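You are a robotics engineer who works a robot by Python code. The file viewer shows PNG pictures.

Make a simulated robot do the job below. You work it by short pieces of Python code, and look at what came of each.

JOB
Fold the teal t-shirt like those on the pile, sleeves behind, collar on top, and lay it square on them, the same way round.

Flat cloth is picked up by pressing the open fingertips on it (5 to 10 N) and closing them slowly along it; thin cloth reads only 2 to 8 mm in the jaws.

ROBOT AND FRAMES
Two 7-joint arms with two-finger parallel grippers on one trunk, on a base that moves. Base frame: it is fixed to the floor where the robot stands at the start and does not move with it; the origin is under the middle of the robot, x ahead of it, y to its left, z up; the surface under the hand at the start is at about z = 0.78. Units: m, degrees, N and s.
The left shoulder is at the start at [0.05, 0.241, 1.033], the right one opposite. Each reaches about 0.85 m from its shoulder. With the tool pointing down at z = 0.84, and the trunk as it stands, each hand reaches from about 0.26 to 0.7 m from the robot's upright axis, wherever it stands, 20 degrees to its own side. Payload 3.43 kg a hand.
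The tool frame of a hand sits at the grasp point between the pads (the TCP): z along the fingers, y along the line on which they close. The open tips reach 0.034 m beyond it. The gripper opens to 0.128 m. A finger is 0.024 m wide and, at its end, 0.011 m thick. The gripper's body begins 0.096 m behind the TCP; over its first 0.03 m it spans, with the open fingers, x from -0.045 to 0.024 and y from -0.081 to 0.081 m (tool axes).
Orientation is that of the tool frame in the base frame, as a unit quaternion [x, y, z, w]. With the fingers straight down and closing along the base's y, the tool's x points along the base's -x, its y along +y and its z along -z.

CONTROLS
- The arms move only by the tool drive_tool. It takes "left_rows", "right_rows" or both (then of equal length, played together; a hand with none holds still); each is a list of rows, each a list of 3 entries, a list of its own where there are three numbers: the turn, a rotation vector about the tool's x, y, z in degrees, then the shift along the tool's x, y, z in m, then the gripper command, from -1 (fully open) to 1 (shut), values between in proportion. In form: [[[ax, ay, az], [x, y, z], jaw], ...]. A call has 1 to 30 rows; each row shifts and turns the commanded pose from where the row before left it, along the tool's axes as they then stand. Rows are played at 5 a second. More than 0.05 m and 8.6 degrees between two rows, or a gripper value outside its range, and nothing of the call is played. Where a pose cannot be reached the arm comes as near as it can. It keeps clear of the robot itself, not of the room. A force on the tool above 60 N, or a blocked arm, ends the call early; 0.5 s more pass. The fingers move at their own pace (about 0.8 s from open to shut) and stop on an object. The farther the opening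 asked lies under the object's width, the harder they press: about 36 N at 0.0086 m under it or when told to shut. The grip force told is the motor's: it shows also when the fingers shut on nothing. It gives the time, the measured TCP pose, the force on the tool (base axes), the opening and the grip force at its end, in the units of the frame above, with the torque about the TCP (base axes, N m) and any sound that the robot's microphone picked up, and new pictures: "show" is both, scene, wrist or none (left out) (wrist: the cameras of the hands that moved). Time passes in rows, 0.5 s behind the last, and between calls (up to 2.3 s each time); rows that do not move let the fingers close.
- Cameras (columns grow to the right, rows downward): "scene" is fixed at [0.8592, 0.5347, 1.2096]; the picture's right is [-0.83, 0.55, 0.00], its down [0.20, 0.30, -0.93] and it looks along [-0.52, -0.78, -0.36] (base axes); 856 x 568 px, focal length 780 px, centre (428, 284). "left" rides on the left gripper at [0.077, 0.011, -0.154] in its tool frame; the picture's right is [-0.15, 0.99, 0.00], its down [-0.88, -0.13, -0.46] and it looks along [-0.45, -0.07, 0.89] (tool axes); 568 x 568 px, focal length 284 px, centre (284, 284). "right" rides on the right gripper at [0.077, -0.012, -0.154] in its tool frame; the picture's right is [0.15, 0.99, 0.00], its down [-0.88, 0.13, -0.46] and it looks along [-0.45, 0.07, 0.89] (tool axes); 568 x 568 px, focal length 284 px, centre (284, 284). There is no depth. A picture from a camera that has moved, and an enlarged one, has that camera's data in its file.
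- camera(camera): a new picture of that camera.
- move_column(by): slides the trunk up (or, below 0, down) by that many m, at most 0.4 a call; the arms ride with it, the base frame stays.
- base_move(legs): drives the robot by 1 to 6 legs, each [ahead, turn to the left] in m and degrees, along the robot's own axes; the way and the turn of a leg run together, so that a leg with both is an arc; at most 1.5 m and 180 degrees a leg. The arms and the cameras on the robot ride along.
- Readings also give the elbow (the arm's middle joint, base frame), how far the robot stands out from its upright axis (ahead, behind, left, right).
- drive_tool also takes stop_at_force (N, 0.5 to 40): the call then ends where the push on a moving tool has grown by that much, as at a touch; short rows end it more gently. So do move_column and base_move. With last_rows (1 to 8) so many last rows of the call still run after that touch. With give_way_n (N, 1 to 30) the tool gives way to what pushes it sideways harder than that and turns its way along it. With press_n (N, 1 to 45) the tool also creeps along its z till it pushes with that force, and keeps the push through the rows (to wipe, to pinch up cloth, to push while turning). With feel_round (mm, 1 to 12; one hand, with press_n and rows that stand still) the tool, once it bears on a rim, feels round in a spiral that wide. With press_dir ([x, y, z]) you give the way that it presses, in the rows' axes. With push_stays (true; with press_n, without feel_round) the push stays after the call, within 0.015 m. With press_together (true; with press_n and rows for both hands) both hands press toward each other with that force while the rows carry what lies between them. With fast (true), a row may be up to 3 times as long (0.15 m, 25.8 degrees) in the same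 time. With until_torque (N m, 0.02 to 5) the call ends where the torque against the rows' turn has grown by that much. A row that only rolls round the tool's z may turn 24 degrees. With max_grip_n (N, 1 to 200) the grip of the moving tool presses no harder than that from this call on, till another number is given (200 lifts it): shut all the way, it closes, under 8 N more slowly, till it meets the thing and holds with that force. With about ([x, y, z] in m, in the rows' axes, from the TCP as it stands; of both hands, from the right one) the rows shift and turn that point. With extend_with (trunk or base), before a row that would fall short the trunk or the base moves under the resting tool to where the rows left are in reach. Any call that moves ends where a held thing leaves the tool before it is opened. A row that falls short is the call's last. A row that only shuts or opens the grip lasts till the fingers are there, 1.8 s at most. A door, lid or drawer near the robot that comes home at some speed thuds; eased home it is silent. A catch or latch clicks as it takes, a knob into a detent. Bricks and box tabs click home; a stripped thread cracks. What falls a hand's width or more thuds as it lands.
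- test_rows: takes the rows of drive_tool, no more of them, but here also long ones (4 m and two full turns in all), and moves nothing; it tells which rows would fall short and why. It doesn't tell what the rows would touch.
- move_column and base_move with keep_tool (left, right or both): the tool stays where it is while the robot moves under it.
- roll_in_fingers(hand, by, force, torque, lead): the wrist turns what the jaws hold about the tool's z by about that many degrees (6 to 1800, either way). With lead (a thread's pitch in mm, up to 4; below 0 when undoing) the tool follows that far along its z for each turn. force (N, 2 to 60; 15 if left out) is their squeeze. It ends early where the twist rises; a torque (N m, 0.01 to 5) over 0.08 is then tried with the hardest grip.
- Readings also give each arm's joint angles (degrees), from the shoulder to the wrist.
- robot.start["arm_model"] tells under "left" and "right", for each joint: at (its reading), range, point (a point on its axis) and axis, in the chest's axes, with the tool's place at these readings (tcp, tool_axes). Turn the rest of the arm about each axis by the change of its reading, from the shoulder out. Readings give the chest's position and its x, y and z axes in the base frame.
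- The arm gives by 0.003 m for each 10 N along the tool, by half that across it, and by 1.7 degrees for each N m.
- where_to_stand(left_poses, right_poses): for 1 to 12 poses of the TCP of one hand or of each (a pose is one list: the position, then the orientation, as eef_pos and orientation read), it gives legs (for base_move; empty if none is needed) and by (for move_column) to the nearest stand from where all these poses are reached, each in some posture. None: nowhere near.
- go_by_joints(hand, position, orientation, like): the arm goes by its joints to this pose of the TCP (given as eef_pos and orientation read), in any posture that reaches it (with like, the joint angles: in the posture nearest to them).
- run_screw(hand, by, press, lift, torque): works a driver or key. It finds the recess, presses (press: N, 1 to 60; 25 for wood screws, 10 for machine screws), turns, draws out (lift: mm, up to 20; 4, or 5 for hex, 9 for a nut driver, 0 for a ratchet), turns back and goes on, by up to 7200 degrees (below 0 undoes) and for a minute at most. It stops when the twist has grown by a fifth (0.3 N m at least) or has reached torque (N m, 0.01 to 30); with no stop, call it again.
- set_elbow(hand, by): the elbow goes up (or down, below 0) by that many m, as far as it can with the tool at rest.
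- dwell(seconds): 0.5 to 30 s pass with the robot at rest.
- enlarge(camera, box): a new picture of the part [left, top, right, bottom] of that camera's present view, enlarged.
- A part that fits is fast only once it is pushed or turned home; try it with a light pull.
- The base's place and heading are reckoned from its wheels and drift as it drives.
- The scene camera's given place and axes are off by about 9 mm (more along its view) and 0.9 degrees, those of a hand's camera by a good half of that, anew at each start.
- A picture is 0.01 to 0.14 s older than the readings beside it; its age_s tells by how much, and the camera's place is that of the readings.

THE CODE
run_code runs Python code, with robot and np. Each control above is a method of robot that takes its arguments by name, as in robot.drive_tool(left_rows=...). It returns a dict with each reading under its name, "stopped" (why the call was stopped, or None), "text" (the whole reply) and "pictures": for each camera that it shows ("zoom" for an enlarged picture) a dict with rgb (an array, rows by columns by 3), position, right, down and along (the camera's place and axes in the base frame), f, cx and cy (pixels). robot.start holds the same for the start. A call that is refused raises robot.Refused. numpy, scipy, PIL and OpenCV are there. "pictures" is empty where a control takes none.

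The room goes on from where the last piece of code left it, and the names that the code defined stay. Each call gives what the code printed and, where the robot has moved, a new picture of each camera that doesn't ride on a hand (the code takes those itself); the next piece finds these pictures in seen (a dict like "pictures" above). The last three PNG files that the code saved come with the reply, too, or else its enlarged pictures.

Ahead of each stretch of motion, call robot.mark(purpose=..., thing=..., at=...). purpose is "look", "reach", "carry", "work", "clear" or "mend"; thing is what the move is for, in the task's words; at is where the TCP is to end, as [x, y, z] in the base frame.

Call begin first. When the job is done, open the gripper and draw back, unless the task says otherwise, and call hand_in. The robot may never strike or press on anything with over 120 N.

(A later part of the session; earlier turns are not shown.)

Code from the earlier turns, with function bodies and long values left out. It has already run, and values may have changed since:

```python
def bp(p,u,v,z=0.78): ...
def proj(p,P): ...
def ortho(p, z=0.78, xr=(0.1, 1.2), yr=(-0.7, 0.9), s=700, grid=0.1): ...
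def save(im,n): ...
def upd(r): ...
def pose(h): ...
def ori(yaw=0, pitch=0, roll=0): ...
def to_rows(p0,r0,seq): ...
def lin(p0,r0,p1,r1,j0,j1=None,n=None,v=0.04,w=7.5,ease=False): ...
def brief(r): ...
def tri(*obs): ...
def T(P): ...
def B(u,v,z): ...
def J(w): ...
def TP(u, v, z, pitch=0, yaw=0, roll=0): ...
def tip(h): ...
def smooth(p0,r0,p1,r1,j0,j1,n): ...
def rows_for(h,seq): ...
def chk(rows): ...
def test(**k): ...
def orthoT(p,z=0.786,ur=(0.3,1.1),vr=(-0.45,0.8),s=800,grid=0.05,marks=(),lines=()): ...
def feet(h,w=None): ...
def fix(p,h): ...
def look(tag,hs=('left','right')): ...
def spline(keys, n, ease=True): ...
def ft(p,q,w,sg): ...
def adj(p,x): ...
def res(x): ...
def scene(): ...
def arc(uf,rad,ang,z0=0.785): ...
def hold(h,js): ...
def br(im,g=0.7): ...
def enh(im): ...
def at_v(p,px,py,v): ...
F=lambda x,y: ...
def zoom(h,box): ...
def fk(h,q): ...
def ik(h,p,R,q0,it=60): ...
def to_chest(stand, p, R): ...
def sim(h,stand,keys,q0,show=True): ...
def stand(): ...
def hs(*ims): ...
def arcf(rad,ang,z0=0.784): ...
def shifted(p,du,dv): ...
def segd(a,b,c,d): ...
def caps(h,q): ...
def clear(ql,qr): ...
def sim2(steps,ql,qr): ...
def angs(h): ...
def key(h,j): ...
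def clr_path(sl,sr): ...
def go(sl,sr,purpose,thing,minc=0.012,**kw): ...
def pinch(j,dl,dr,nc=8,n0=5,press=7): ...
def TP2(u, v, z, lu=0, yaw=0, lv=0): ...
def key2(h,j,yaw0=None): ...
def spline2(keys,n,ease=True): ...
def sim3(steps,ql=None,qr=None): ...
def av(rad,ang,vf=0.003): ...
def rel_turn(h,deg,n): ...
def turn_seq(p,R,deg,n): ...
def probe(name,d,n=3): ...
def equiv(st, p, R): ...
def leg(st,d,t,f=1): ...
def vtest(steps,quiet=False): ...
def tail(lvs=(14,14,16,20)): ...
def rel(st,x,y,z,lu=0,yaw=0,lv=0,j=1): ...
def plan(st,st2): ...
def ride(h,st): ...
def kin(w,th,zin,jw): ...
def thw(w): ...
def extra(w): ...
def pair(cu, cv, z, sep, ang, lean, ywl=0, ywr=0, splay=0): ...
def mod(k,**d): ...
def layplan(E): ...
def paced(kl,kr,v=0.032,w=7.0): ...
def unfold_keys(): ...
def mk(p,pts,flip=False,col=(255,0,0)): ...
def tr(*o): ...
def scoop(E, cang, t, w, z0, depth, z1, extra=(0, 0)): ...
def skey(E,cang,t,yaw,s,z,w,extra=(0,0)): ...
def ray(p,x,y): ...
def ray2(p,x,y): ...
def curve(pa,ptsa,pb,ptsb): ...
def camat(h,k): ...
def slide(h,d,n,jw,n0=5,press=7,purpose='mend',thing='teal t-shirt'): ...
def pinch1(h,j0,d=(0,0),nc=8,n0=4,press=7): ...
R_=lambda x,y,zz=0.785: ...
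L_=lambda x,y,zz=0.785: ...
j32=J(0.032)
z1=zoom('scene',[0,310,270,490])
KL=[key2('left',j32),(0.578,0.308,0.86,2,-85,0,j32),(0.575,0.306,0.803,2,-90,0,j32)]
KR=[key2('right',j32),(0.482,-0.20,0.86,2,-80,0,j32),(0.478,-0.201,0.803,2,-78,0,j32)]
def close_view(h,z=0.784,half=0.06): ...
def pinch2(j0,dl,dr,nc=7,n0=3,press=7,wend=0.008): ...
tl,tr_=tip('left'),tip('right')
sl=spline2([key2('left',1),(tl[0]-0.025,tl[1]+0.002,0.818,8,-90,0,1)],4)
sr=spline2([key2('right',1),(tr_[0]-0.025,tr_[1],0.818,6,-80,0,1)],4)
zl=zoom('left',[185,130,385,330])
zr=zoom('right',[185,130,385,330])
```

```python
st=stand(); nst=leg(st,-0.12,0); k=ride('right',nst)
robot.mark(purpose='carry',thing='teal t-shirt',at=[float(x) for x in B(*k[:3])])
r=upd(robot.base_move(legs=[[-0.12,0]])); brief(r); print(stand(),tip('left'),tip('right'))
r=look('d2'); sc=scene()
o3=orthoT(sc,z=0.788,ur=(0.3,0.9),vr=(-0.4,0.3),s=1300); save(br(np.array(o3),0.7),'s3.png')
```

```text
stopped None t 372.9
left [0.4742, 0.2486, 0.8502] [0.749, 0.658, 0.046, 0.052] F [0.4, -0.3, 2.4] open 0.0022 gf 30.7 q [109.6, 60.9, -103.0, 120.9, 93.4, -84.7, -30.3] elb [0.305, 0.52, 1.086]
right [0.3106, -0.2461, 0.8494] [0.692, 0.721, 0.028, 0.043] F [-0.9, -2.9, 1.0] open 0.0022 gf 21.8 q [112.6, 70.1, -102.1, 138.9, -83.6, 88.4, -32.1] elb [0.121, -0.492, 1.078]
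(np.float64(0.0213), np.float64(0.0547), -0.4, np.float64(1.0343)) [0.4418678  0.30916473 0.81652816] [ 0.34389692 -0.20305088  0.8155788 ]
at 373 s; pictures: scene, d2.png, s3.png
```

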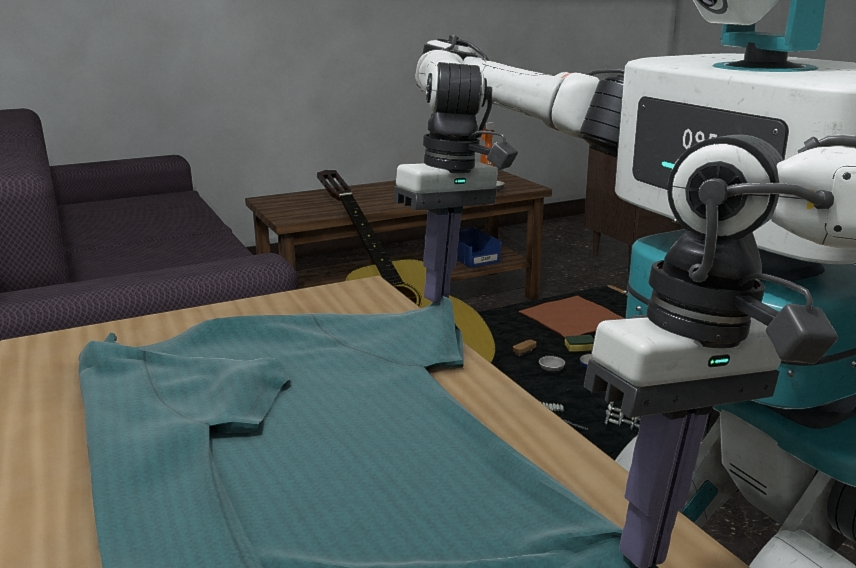

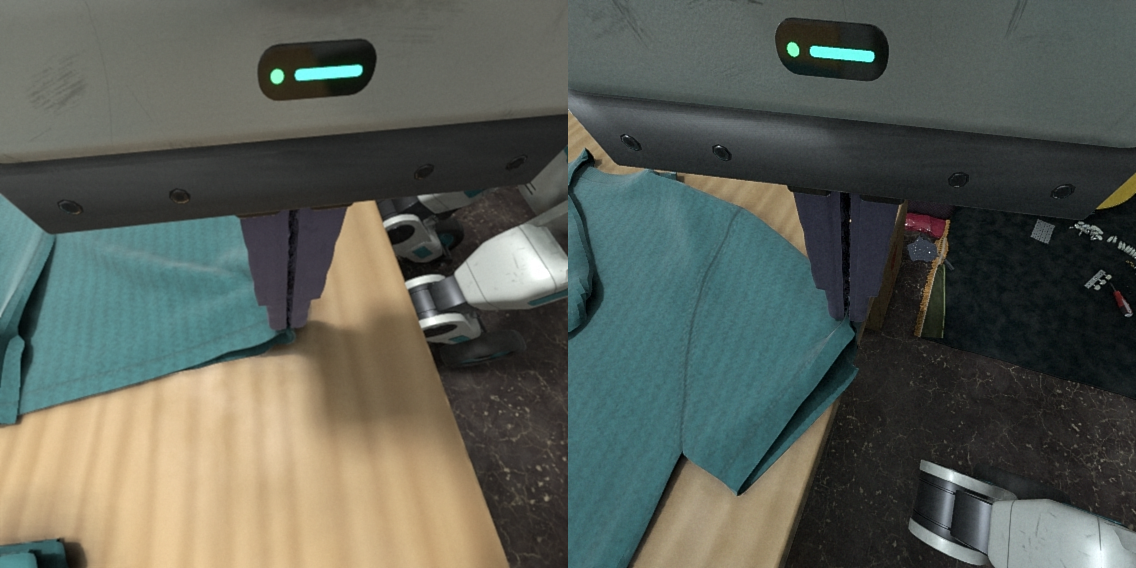

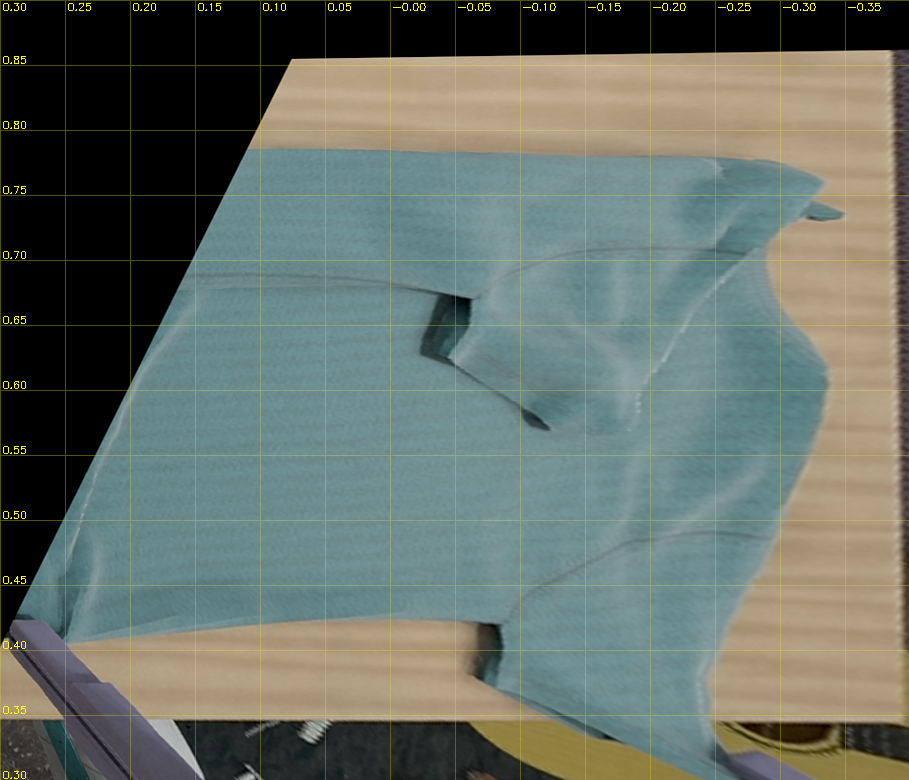

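```python
st=stand(); nst=leg(st,-0.115,0); k=ride('right',nst)
robot.mark(purpose='carry',thing='teal t-shirt',at=[float(x) for x in B(*k[:3])])
r=upd(robot.base_move(legs=[[-0.115,0]])); brief(r); print(stand(),tip('left'),tip('right'))
r=look('d3'); sc=scene()
o3=orthoT(sc,z=0.788,ur=(0.25,0.75),vr=(-0.4,0.35),s=1300); save(br(np.array(o3),0.7),'s3.png')
```

```text
stopped None t 374.3
left [0.357, 0.266, 0.8502] [0.748, 0.66, 0.046, 0.052] F [-0.6, -0.9, 1.8] open 0.0022 gf 30.8 q [109.6, 60.9, -103.0, 120.9, 93.3, -84.7, -30.3] elb [0.187, 0.537, 1.086]
right [0.1947, -0.2291, 0.8494] [0.69, 0.722, 0.028, 0.043] F [-1.5, -3.0, 1.8] open 0.0022 gf 21.8 q [112.6, 70.1, -102.1, 138.9, -83.6, 88.4, -32.1] elb [0.006, -0.476, 1.078]
(np.float64(-0.0966), np.float64(0.0553), -0.3, np.float64(1.0343)) [0.32339332 0.31092162 0.81652778] [ 0.22676937 -0.20152142  0.81557904]
at 375 s; pictures: scene, d3.png, s3.png
```

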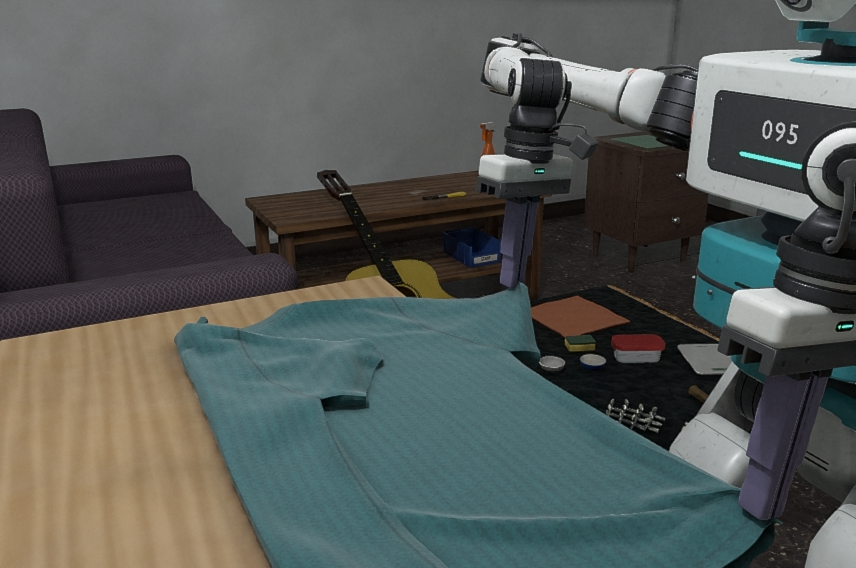

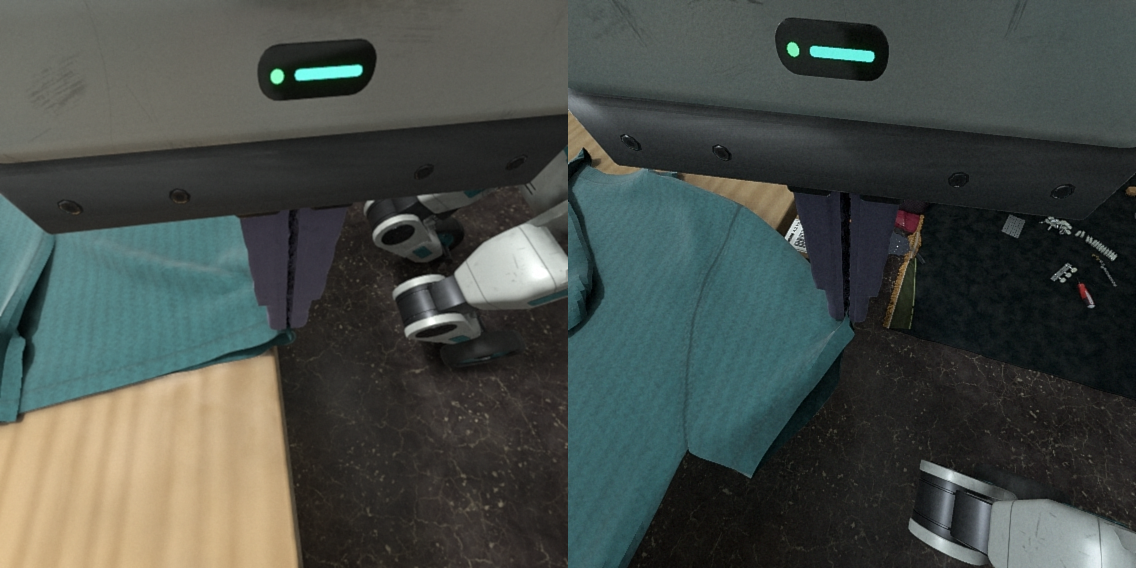

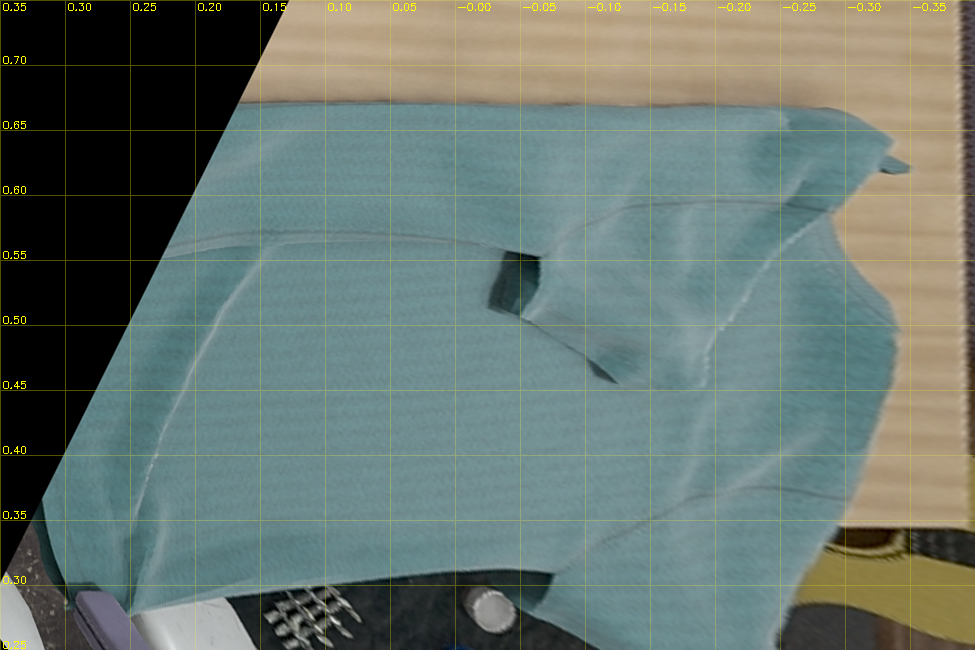

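```python
KL=[key2('left',1),(0.345,0.311,0.838,5,-90,0,1),(0.375,0.311,0.852,-3,-90,0,1),(0.405,0.311,0.857,-12,-90,0,1)]
KR=[key2('right',1),(0.258,-0.202,0.882,6,-82,0,1),(0.328,-0.202,0.935,0,-86,0,1),(0.405,-0.202,0.952,-12,-90,0,1)]
nst=leg(stand(),0.205,0.3)
vtest([(nst,KL[-1],KR[-1]),(nst,(0.45,0.311,0.835,-30,-90,0,1),(0.53,-0.202,0.88,-30,-90,0,1)),(nst,(0.472,0.311,0.805,-42,-90,0,1),(0.565,-0.202,0.815,-38,-90,0,1))])
sl,sr=paced(KL,KR,v=0.02)
ok=go(sl,sr,'work','teal t-shirt: near side fold')
if ok:
    robot.mark(purpose='work',thing='teal t-shirt: near side fold',at=[float(x) for x in pose('right')[0]])
    r=upd(robot.base_move(legs=[[0.205,0.3]],keep_tool='both')); brief(r); print(stand(),tip('left'),tip('right'))
    r=look('d4'); sc=scene()
```

```text
(np.float64(0.356), 'fore', 'cam') every row is in reach
(14, np.float64(2.1), np.float64(0.009)) (14, np.float64(3.2), np.float64(0.019)) (np.float64(0.356), 'fore', 'cam')
every row is in reach
stopped None t 378.8
left [0.4507, 0.254, 0.8904] [0.749, 0.654, -0.069, -0.078] F [-1.0, -1.1, 1.2] open 0.002 gf 30.8 q [105.9, 36.8, -100.6, 72.2, 109.4, -102.8, -54.6] elb [0.265, 0.435, 1.101]
right [0.3829, -0.2544, 0.9852] [0.747, 0.657, -0.068, -0.078] F [-2.6, -1.8, 1.3] open 0.0022 gf 21.6 q [118.6, 31.4, -107.3, 63.0, -61.5, 109.7, -58.9] elb [0.151, -0.354, 1.159]
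[0.4061 0.3113 0.8571] [ 0.4062 -0.2015  0.9519]
stopped None t 383.8
left [0.455, 0.2547, 0.8907] [0.747, 0.656, -0.069, -0.077] F [0.3, -0.8, 1.4] open 0.002 gf 31.1 q [114.2, 63.1, -99.5, 125.1, 116.4, -99.3, -27.3] elb [0.377, 0.521, 1.097]
right [0.3882, -0.2539, 0.9849] [0.748, 0.656, -0.067, -0.08] F [-0.6, -3.1, 1.7] open 0.0022 gf 21.6 q [131.5, 59.3, -102.8, 116.8, -50.1, 107.2, -29.2] elb [0.238, -0.476, 1.148]
(np.float64(0.1125), np.float64(0.0562), 0.5, np.float64(1.0351)) [0.41032162 0.31254736 0.85742762] [ 0.41131678 -0.2001796   0.95163991]
at 384 s; pictures: scene, d4.png
```

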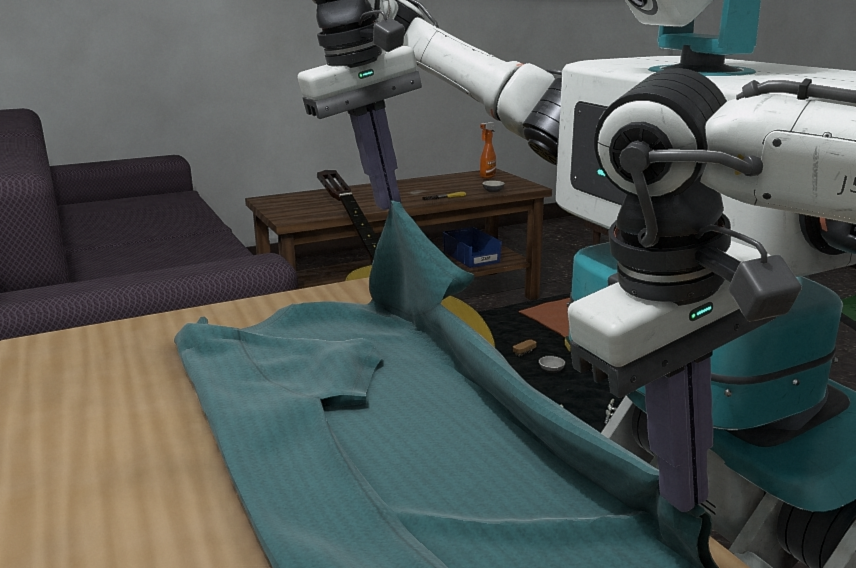

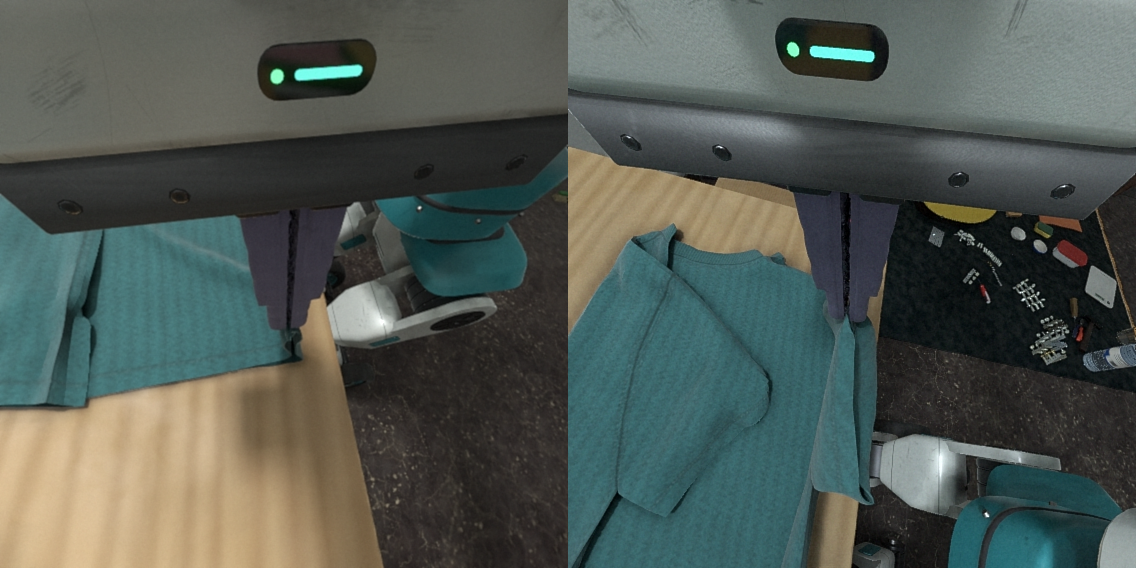

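```python
KL=[key2('left',1),(0.437,0.313,0.853,-22,-90,0,1),(0.458,0.314,0.841,-31,-90,0,1),(0.470,0.315,0.826,-38,-90,0,1)]
KR=[key2('right',1),(0.48,-0.199,0.936,-22,-90,0,1),(0.535,-0.197,0.892,-30,-90,0,1),(0.562,-0.195,0.85,-35,-90,0,1)]
for a,b in zip(KL,KR): print(round(float(np.linalg.norm(np.array(a[:3])-np.array(b[:3]))),3))
sl,sr=paced(KL,KR,v=0.018)
ok=go(sl,sr,'work','teal t-shirt: near side fold')
if ok:
    r=look('d5'); sc=scene()
    o2=orthoT(r['right'],z=0.79,ur=(0.3,0.75),vr=(-0.42,0.1),s=1100,lines=feet('right'))
    o1=orthoT(r['left'],z=0.79,ur=(0.3,0.75),vr=(-0.1,0.45),s=1100,lines=feet('left'))
    save(br(hs(np.array(o1),np.array(o2)),0.7),'s3.png')
```

```text
0.521
0.52
0.519
0.519
(13, np.float64(2.3), np.float64(0.008)) (13, np.float64(2.3), np.float64(0.017)) (np.float64(0.355), 'fore', 'cam')
every row is in reach
stopped None t 387.5
left [0.5281, 0.2475, 0.8528] [0.711, 0.624, -0.212, -0.243] F [-0.1, -1.1, 3.2] open 0.0018 gf 29.9 q [103.7, 42.2, -109.8, 85.7, 125.9, -109.0, -47.2] elb [0.459, 0.4359, 1.086]
right [0.5499, -0.2704, 0.8774] [0.717, 0.628, -0.197, -0.227] F [-2.1, -2.8, 1.3] open 0.0018 gf 36.0 q [104.7, 27.6, -113.9, 57.4, -53.5, 114.5, -61.2] elb [0.395, -0.366, 1.0989]
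[0.47   0.3152 0.8259] [ 0.5613 -0.1952  0.8496]
at 390 s; pictures: scene, d5.png, s3.png
```

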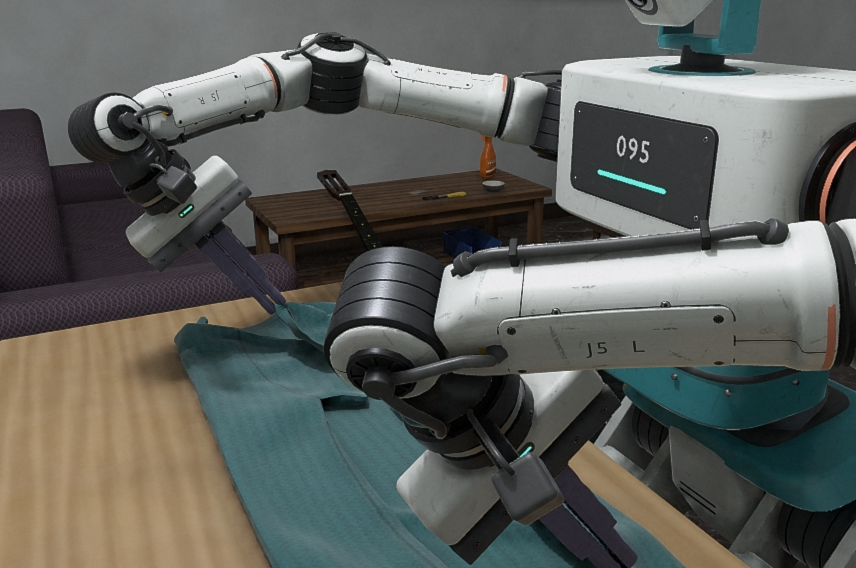

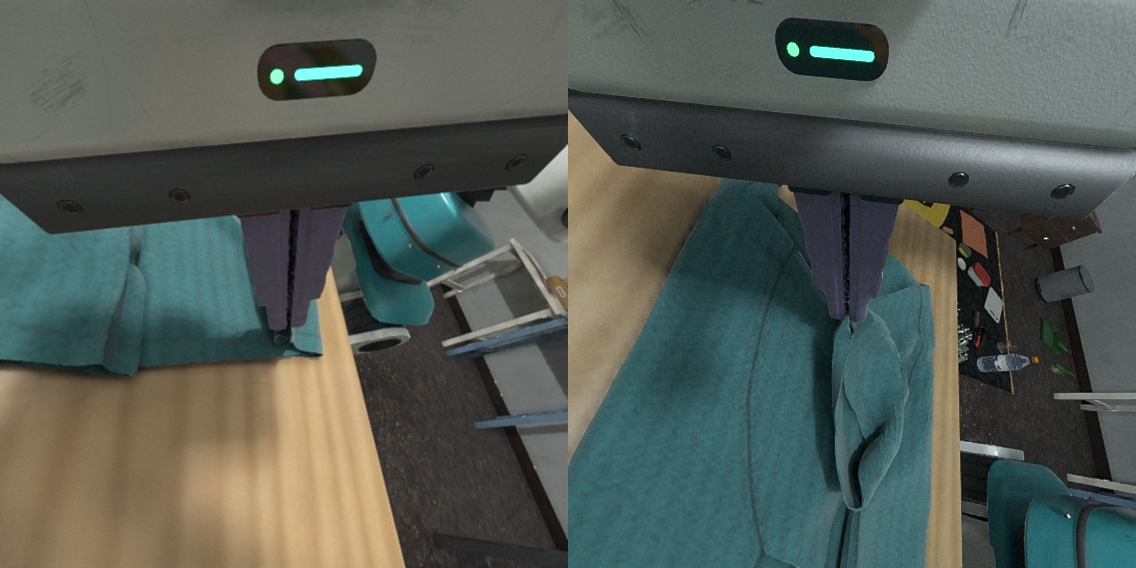

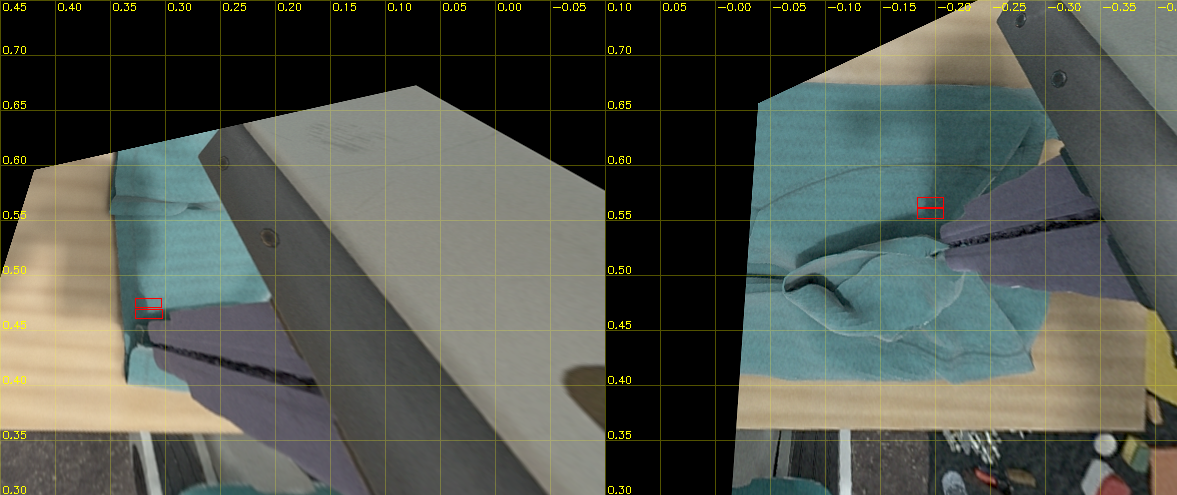

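```python
KL=[key2('left',1),(0.479,0.316,0.815,-44,-90,0,1)]
KR=[key2('right',1),(0.598,-0.188,0.845,-34,-90,0,1)]
sl,sr=paced(KL,KR,v=0.01)
ok=go(sl,sr,'work','teal t-shirt: near side fold')
if ok:
    r=look('d6'); sc=scene()
    zl=zoom('left',[200,150,360,310]); zr=zoom('right',[150,40,400,290]); save(hs(br(enh(zl['rgb'])[::-1,::-1],0.7),br(enh(zr['rgb'])[::-1,::-1],0.7)),'s1.png')
    o2=orthoT(r['right'],z=0.795,ur=(0.3,0.75),vr=(-0.42,0.1),s=1500,lines=feet('right'))
    save(br(np.array(o2),0.7),'s3.png')
```

```text
(5, np.float64(1.6), np.float64(0.004)) (5, np.float64(0.3), np.float64(0.009)) (np.float64(0.348), 'fore', 'cam')
every row is in reach
stopped None t 391.5
left [0.5399, 0.2465, 0.8395] [0.698, 0.608, -0.25, -0.284] F [-0.9, -1.0, 0.8] open 0.0018 gf 30.3 q [101.5, 36.0, -114.7, 75.1, 129.6, -112.1, -53.6] elb [0.476, 0.407, 1.079]
right [0.5865, -0.2671, 0.8741] [0.72, 0.629, -0.194, -0.22] F [-2.6, -2.5, 0.8] open 0.0018 gf 35.7 q [104.0, 17.2, -123.1, 40.2, -48.7, 115.3, -70.8] elb [0.42, -0.317, 1.097]
[0.4787 0.3157 0.8152] [ 0.5976 -0.1872  0.8459]
at 392 s; pictures: scene, d6.png, s1.png, s3.png
```

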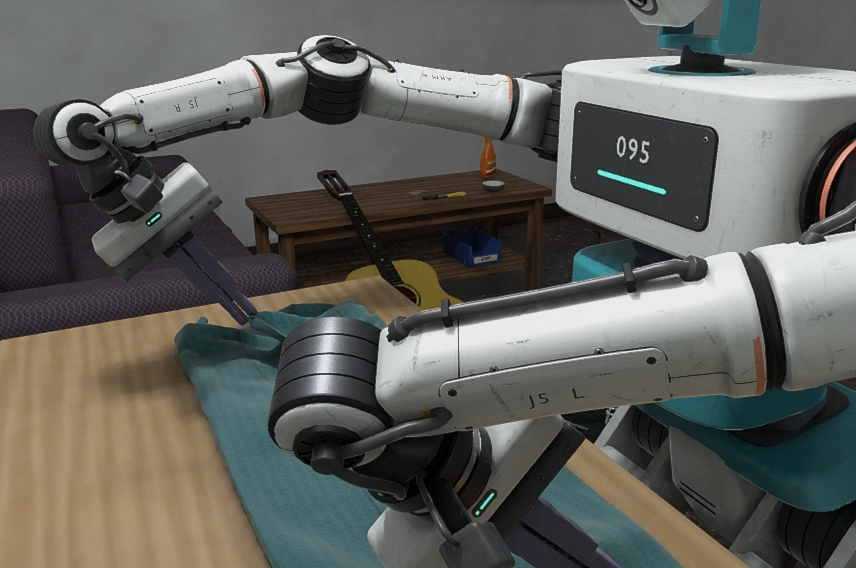

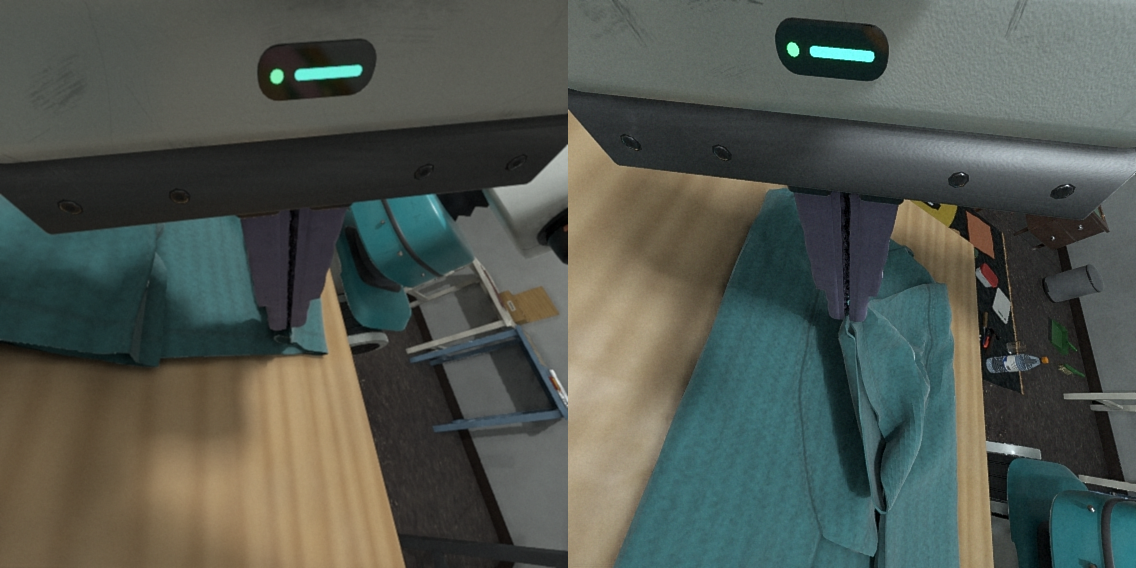

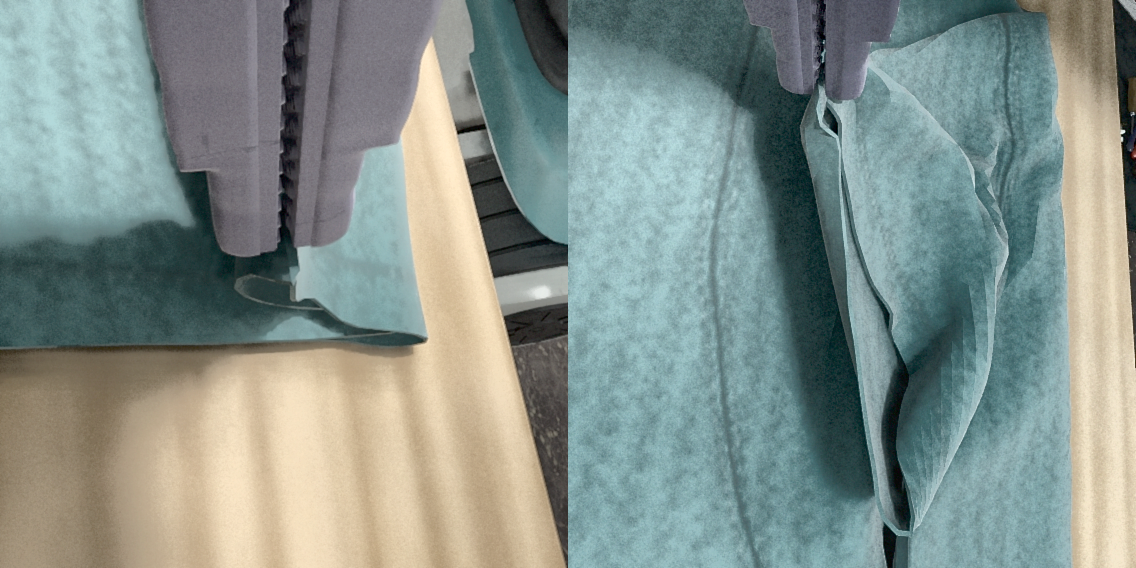

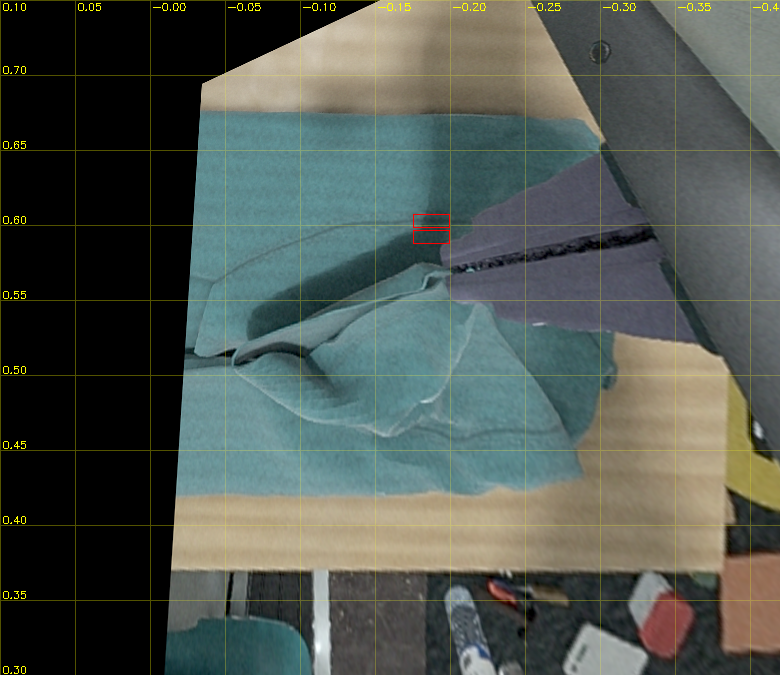

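```python
kR=(0.603,-0.186,0.818,-34,-90,0,1); kL=(0.484,0.316,0.806,-45,-90,0,1)
sl=spline2([key2('left',1),kL],3); sr=spline2([key2('right',1),kR],3)
jo=J(0.02)
kR2=(0.609,-0.186,0.818,-32,-90,0,jo); kL2=(0.490,0.316,0.809,-45,-90,0,jo)
sl+=spline2([kL,kL2],4); sr+=spline2([kR,kR2],4)
KL=[kL2,(0.52,0.318,0.835,-38,-90,0,jo),(0.545,0.33,0.89,-20,-85,0,j32),(0.55,0.34,0.94,-3,-80,0,j32)]
KR=[kR2,(0.638,-0.186,0.84,-24,-90,0,jo),(0.645,-0.18,0.89,-12,-90,0,j32),(0.61,-0.16,0.945,0,-88,0,j32)]
a,b=paced(KL,KR,v=0.022); sl+=a; sr+=b
ok=go(sl,sr,'clear','teal t-shirt: near side fold')
if ok:
    r=look('d7'); sc=scene()
    o2=orthoT(r['right'],z=0.792,ur=(0.3,0.75),vr=(-0.42,0.1),s=1100)
    o1=orthoT(r['left'],z=0.79,ur=(0.3,0.75),vr=(-0.1,0.45),s=1100)
    save(br(hs(np.array(o1),np.array(o2)),0.7),'s3.png')
    z1=zoom('scene',[160,270,490,490]); save(br(enh(z1['rgb']),0.7),'s2.png')
```

```text
(17, np.float64(6.3), np.float64(0.02)) (17, np.float64(4.1), np.float64(0.02)) (np.float64(0.345), 'wrist', 'cam')
every row is in reach
stopped None t 395.7
left [0.5911, 0.2638, 0.9743] [0.691, 0.723, -0.016, -0.021] F [1.1, -0.6, 1.8] open 0.0305 gf 0.1 q [127.0, 50.4, -108.6, 95.1, 115.8, -100.8, -37.1] elb [0.399, 0.477, 1.157]
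right [0.5834, -0.2402, 0.9789] [0.739, 0.674, 0.002, 0.001] F [-0.5, -2.7, 0.2] open 0.0319 gf 0.0 q [130.9, 34.5, -119.4, 83.7, -57.4, 90.3, -51.3] elb [0.322, -0.391, 1.201]
[0.5492 0.3396 0.9403] [ 0.6102 -0.1609  0.9449]
at 396 s; pictures: scene, d7.png, s3.png, s2.png
```

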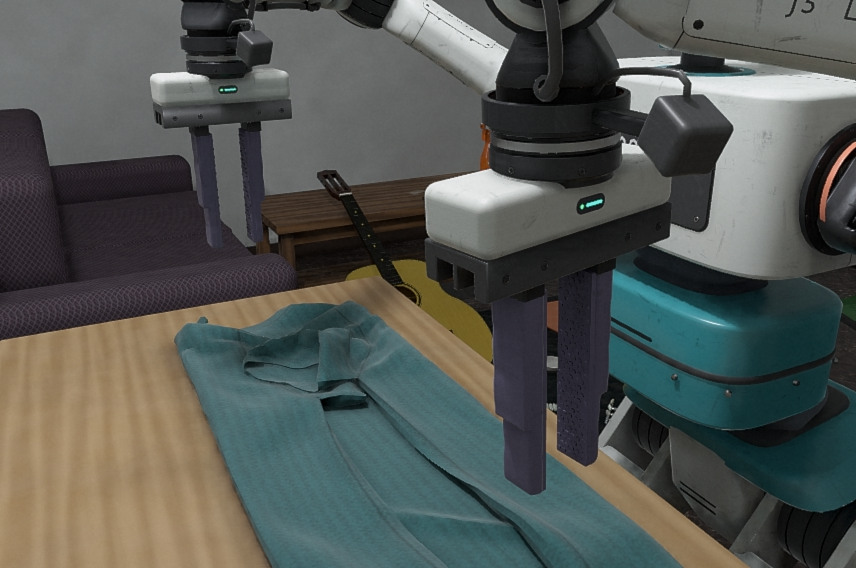

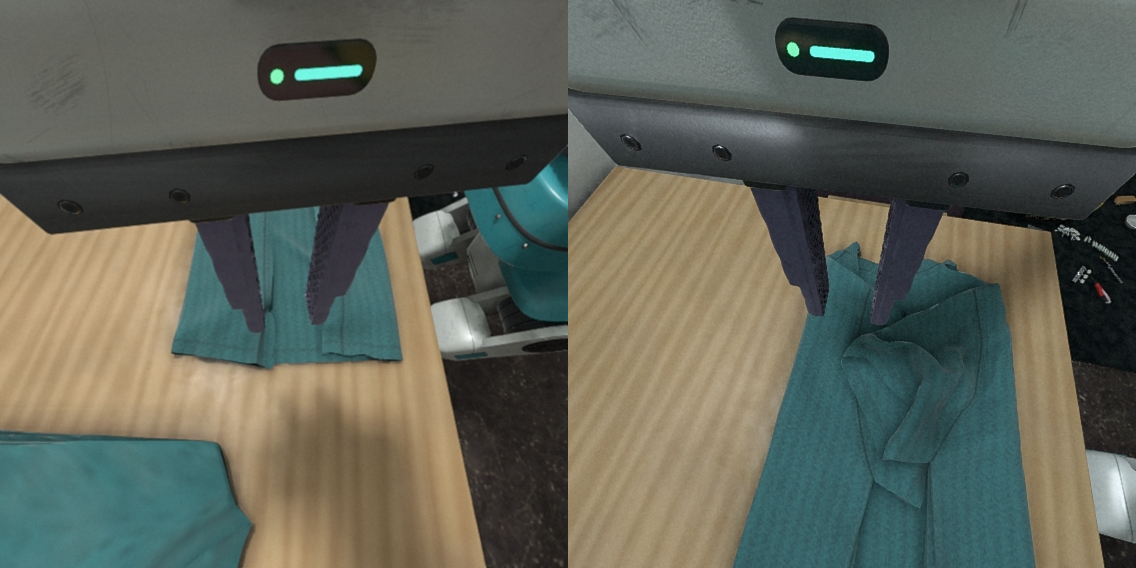

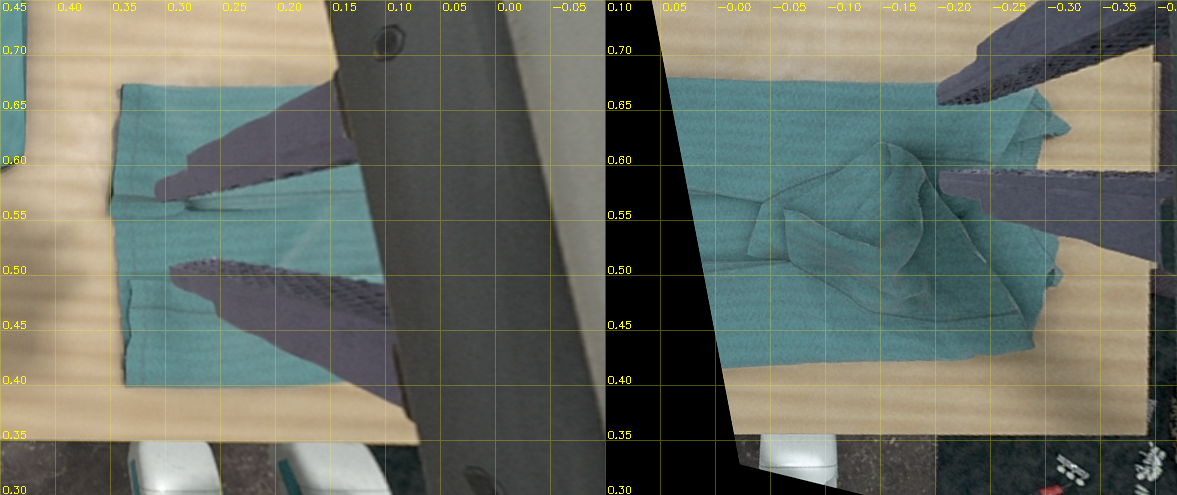

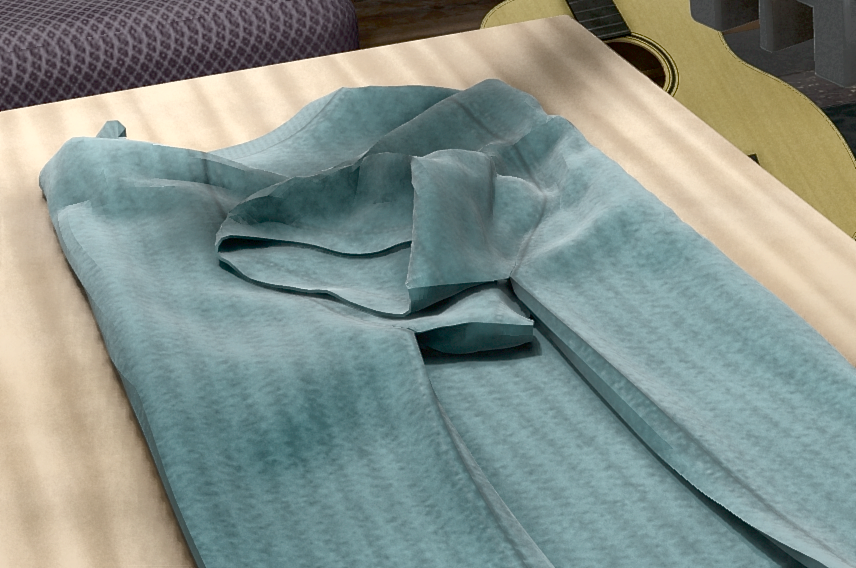

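```python
zr=zoom('right',[130,70,330,270]); z1=zoom('scene',[225,300,405,420])
save(hs(br(enh(zr['rgb'])[::-1,::-1],0.75)),'s1.png'); save(br(enh(z1['rgb']),0.7),'s2.png')
```

```text
at 396 s; pictures: s1.png, s2.png
```

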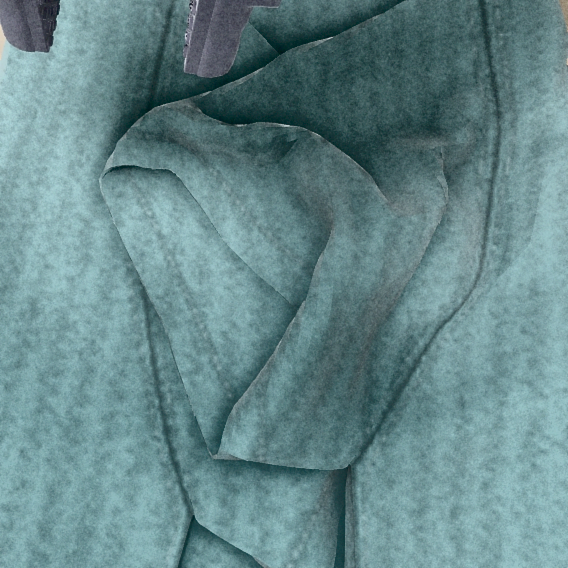

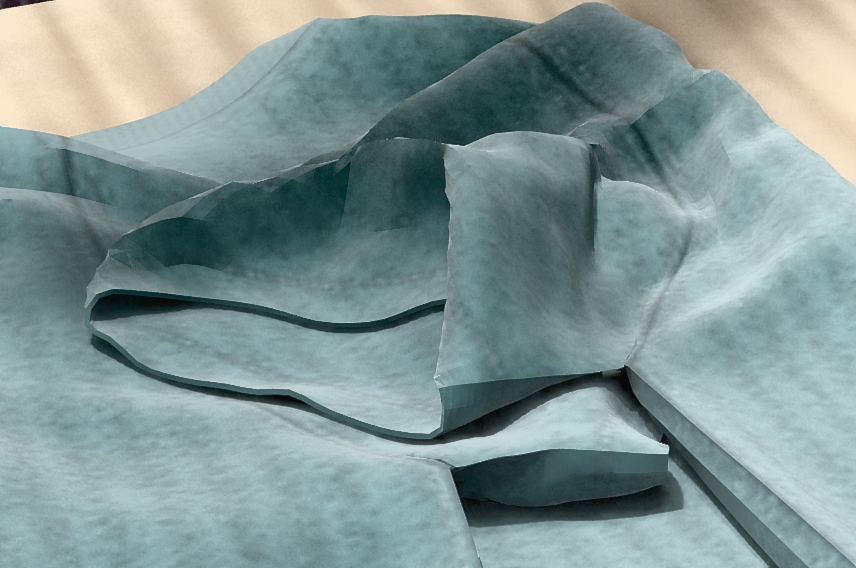

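```python
tr((zr,*F(102,178)),(z1,88,310))
tr((zr,*F(221,452)),(z1,437,380))
tr((zr,*F(331,215)),(z1,447,146))
tr((zr,*F(350,466)),(z1,627,368))
print(curve(zr,[F(*a) for a in [(180,178),(215,222),(240,255),(270,285),(293,303)]],z1,[(110,292),(200,297),(280,315),(350,327),(400,320),(443,303)]))
print(curve(zr,[F(*a) for a in [(130,255),(170,340),(200,420)]],z1,[(90,325),(130,365),(200,385),(290,393),(360,425),(430,436)]))
```

```text
[ 0.6167 -0.1485  0.8043] [array([-7.1, -3.7]), array([-14. ,  -0.1])]
[ 0.5582 -0.0646  0.8108] [array([-7.8, -4.1]), array([-12.7,   2.8])]
[ 0.5289 -0.1457  0.8292] [array([-12.5,  -5.1]), array([-18.9,   4.3])]
[ 0.512  -0.0682  0.8011] [array([-9.1, -4.4]), array([-13.3,   4.6])]
[array([ 0.5889, -0.1565,  0.7983]), array([ 0.5724, -0.1423,  0.7967]), array([ 0.5609, -0.1318,  0.7959]), array([ 0.5484, -0.1228,  0.7975]), array([ 0.5397, -0.1176,  0.8014])]
[array([ 0.6035, -0.1238,  0.796 ]), array([ 0.5832, -0.0967,  0.7993]), array([ 0.5684, -0.073 ,  0.7981])]
at 396 s; pictures: none, as the robot has not moved
```

```python
jc=J(0.004); kl0=key2('left',j32)
KR=[key2('right',j32),(0.578,-0.145,0.87,0,-65,0,J(0.012)),(0.570,-0.144,0.82,0,-55,0,jc),(0.565,-0.147,0.795,0,-55,0,jc)]
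sl,sr=paced([kl0]*4,KR,v=0.022)
ok=go(sl,sr,'work','teal t-shirt: near sleeve')
if ok:
    slide('right',(0.034,0.026),7,jc,n0=4,press=4,purpose='work',thing='teal t-shirt: near sleeve')
    z1=zoom('scene',[225,300,405,420]); save(br(enh(z1['rgb']),0.7),'s2.png')
    zr=zoom('right',[130,100,400,370]); save(br(enh(zr['rgb'])[::-1,::-1],0.75),'s1.png')
```

```text
(9, np.float64(0.0), np.float64(0.0)) (9, np.float64(5.7), np.float64(0.02)) (np.float64(0.33), 'rail', 'cam')
every row is in reach
stopped None t 397.9
left [0.5909, 0.2642, 0.9743] [0.691, 0.723, -0.016, -0.021] F [-0.2, -1.3, 2.2] open 0.0305 gf 0.0 q [127.0, 50.5, -108.6, 95.2, 115.8, -100.8, -37.1] elb [0.399, 0.477, 1.157]
right [0.5397, -0.22, 0.8288] [0.52, 0.854, -0.002, 0.0] F [0.2, -2.0, 2.9] open 0.0034 gf 0.1 q [119.3, 40.6, -122.7, 104.8, -71.3, 73.3, -69.6] elb [0.332, -0.42, 1.146]
[0.549  0.34   0.9403] [ 0.564  -0.1468  0.7948]
stopped None t 400.6
left [0.5909, 0.2641, 0.9744] [0.691, 0.723, -0.015, -0.021] F [-0.4, -0.7, 2.0] open 0.0305 gf 0.0 q [127.0, 50.5, -108.6, 95.2, 115.8, -100.8, -37.1] elb [0.399, 0.477, 1.157]
right [0.5769, -0.1986, 0.8231] [0.521, 0.854, -0.003, -0.001] F [-3.2, -2.5, 1.2] open 0.0034 gf 0.1 q [115.2, 33.5, -120.6, 95.2, -69.8, 73.5, -71.5] elb [0.362, -0.392, 1.139]
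[ 0.59795392 -0.12071588  0.78910068]
at 401 s; pictures: scene, s2.png, s1.png
```

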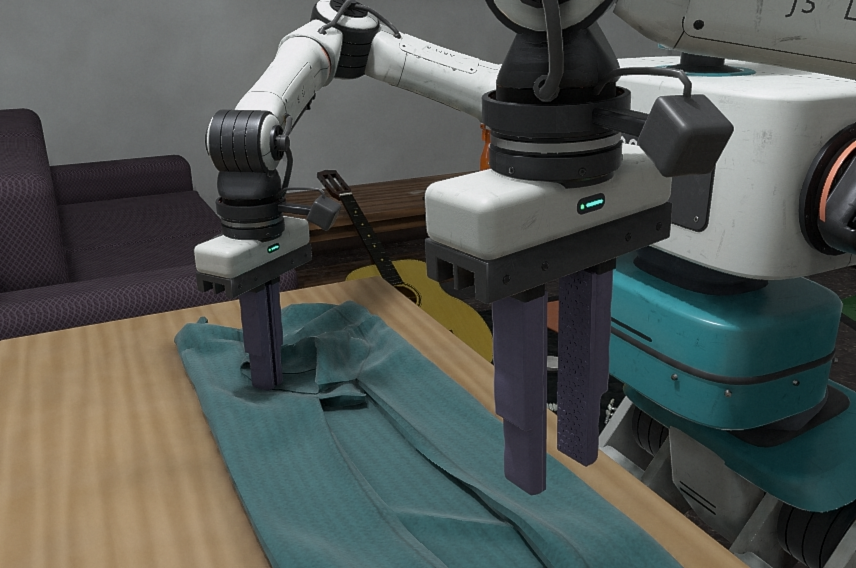

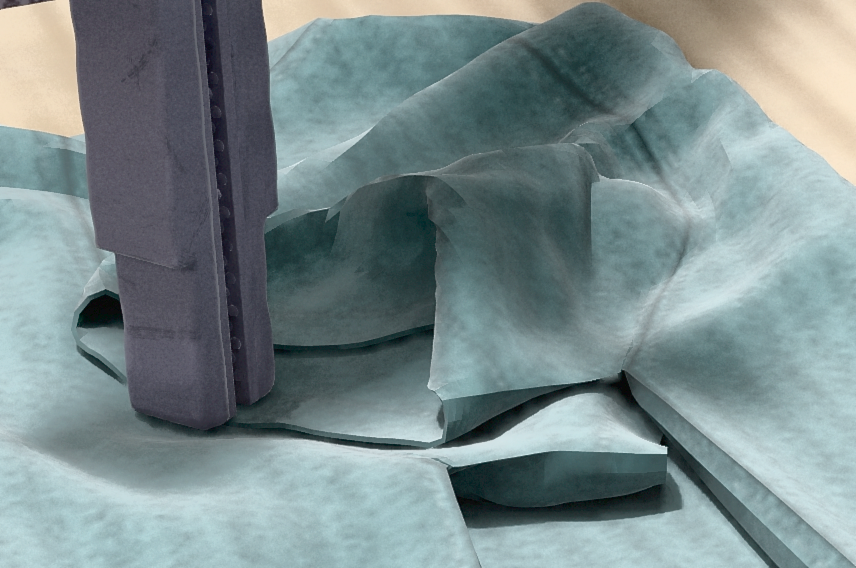

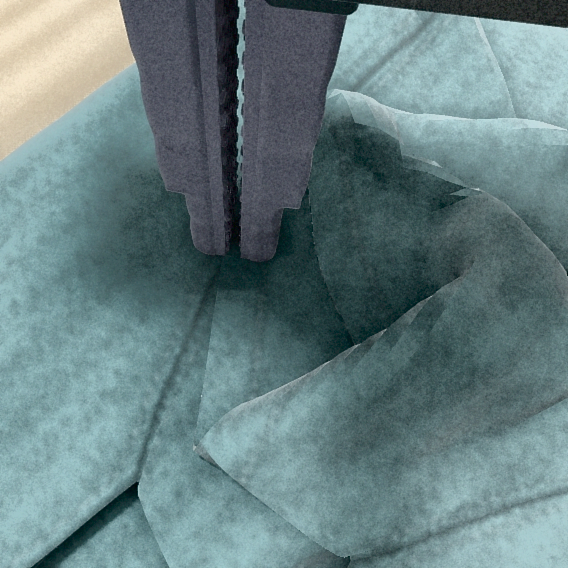

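```python
print([np.round(T(bp(zr,*F(*a),0.795)),3) for a in [(312,210),(325,300),(352,345)]], np.round(T(bp(zr,*F(465,272),0.82)),3), np.round(T(bp(zr,*F(352,345),0.812)),3))
KR=[key2('right',jc),(0.592,-0.124,0.808,0,-55,0,jc),(0.572,-0.137,0.812,0,-55,0,jc),(0.565,-0.141,0.789,0,-55,0,jc)]
sl,sr=paced([kl0]*4,KR,v=0.014)
ok=go(sl,sr,'work','teal t-shirt: near sleeve')
if ok:
    slide('right',(0.028,0.021),7,jc,n0=5,press=7,purpose='work',thing='teal t-shirt: near sleeve')
    z1=zoom('scene',[225,300,405,420]); save(br(enh(z1['rgb']),0.7),'s2.png')
    zr=zoom('right',[130,100,400,370]); save(br(enh(zr['rgb'])[::-1,::-1],0.75),'s1.png')
```

```text
[array([ 0.583, -0.139,  0.795]), array([ 0.56 , -0.118,  0.795]), array([ 0.545, -0.113,  0.795])] [ 0.535 -0.143  0.82 ] [ 0.545 -0.108  0.812]
(7, np.float64(0.1), np.float64(0.0)) (7, np.float64(0.2), np.float64(0.012)) (np.float64(0.326), 'rail', 'cam')
every row is in reach
stopped None t 402.6
left [0.5917, 0.2636, 0.9743] [0.691, 0.723, -0.015, -0.021] F [-0.1, -0.9, 2.7] open 0.0305 gf 0.2 q [126.9, 50.3, -108.6, 95.0, 115.8, -100.8, -37.1] elb [0.4, 0.476, 1.157]
right [0.5415, -0.2149, 0.823] [0.521, 0.854, 0.002, 0.0] F [-2.2, -0.9, 1.8] open 0.0034 gf 0.5 q [117.4, 40.6, -121.2, 104.7, -72.5, 73.1, -68.6] elb [0.335, -0.42, 1.139]
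[0.5499 0.3396 0.9403] [ 0.5652 -0.1413  0.789 ]
stopped None t 405.7
left [0.5913, 0.2636, 0.9746] [0.691, 0.723, -0.015, -0.021] F [0.7, -1.2, 2.7] open 0.0305 gf 0.1 q [126.9, 50.3, -108.6, 95.0, 115.8, -100.8, -37.1] elb [0.4, 0.476, 1.157]
right [0.5712, -0.1976, 0.8204] [0.521, 0.854, 0.001, 0.0] F [-4.6, -4.7, 5.7] open 0.0034 gf 0.1 q [114.3, 34.8, -119.4, 96.9, -71.3, 73.5, -70.3] elb [0.36, -0.397, 1.135]
[ 0.59234359 -0.12025714  0.78640007]
at 406 s; pictures: scene, s2.png, s1.png
```

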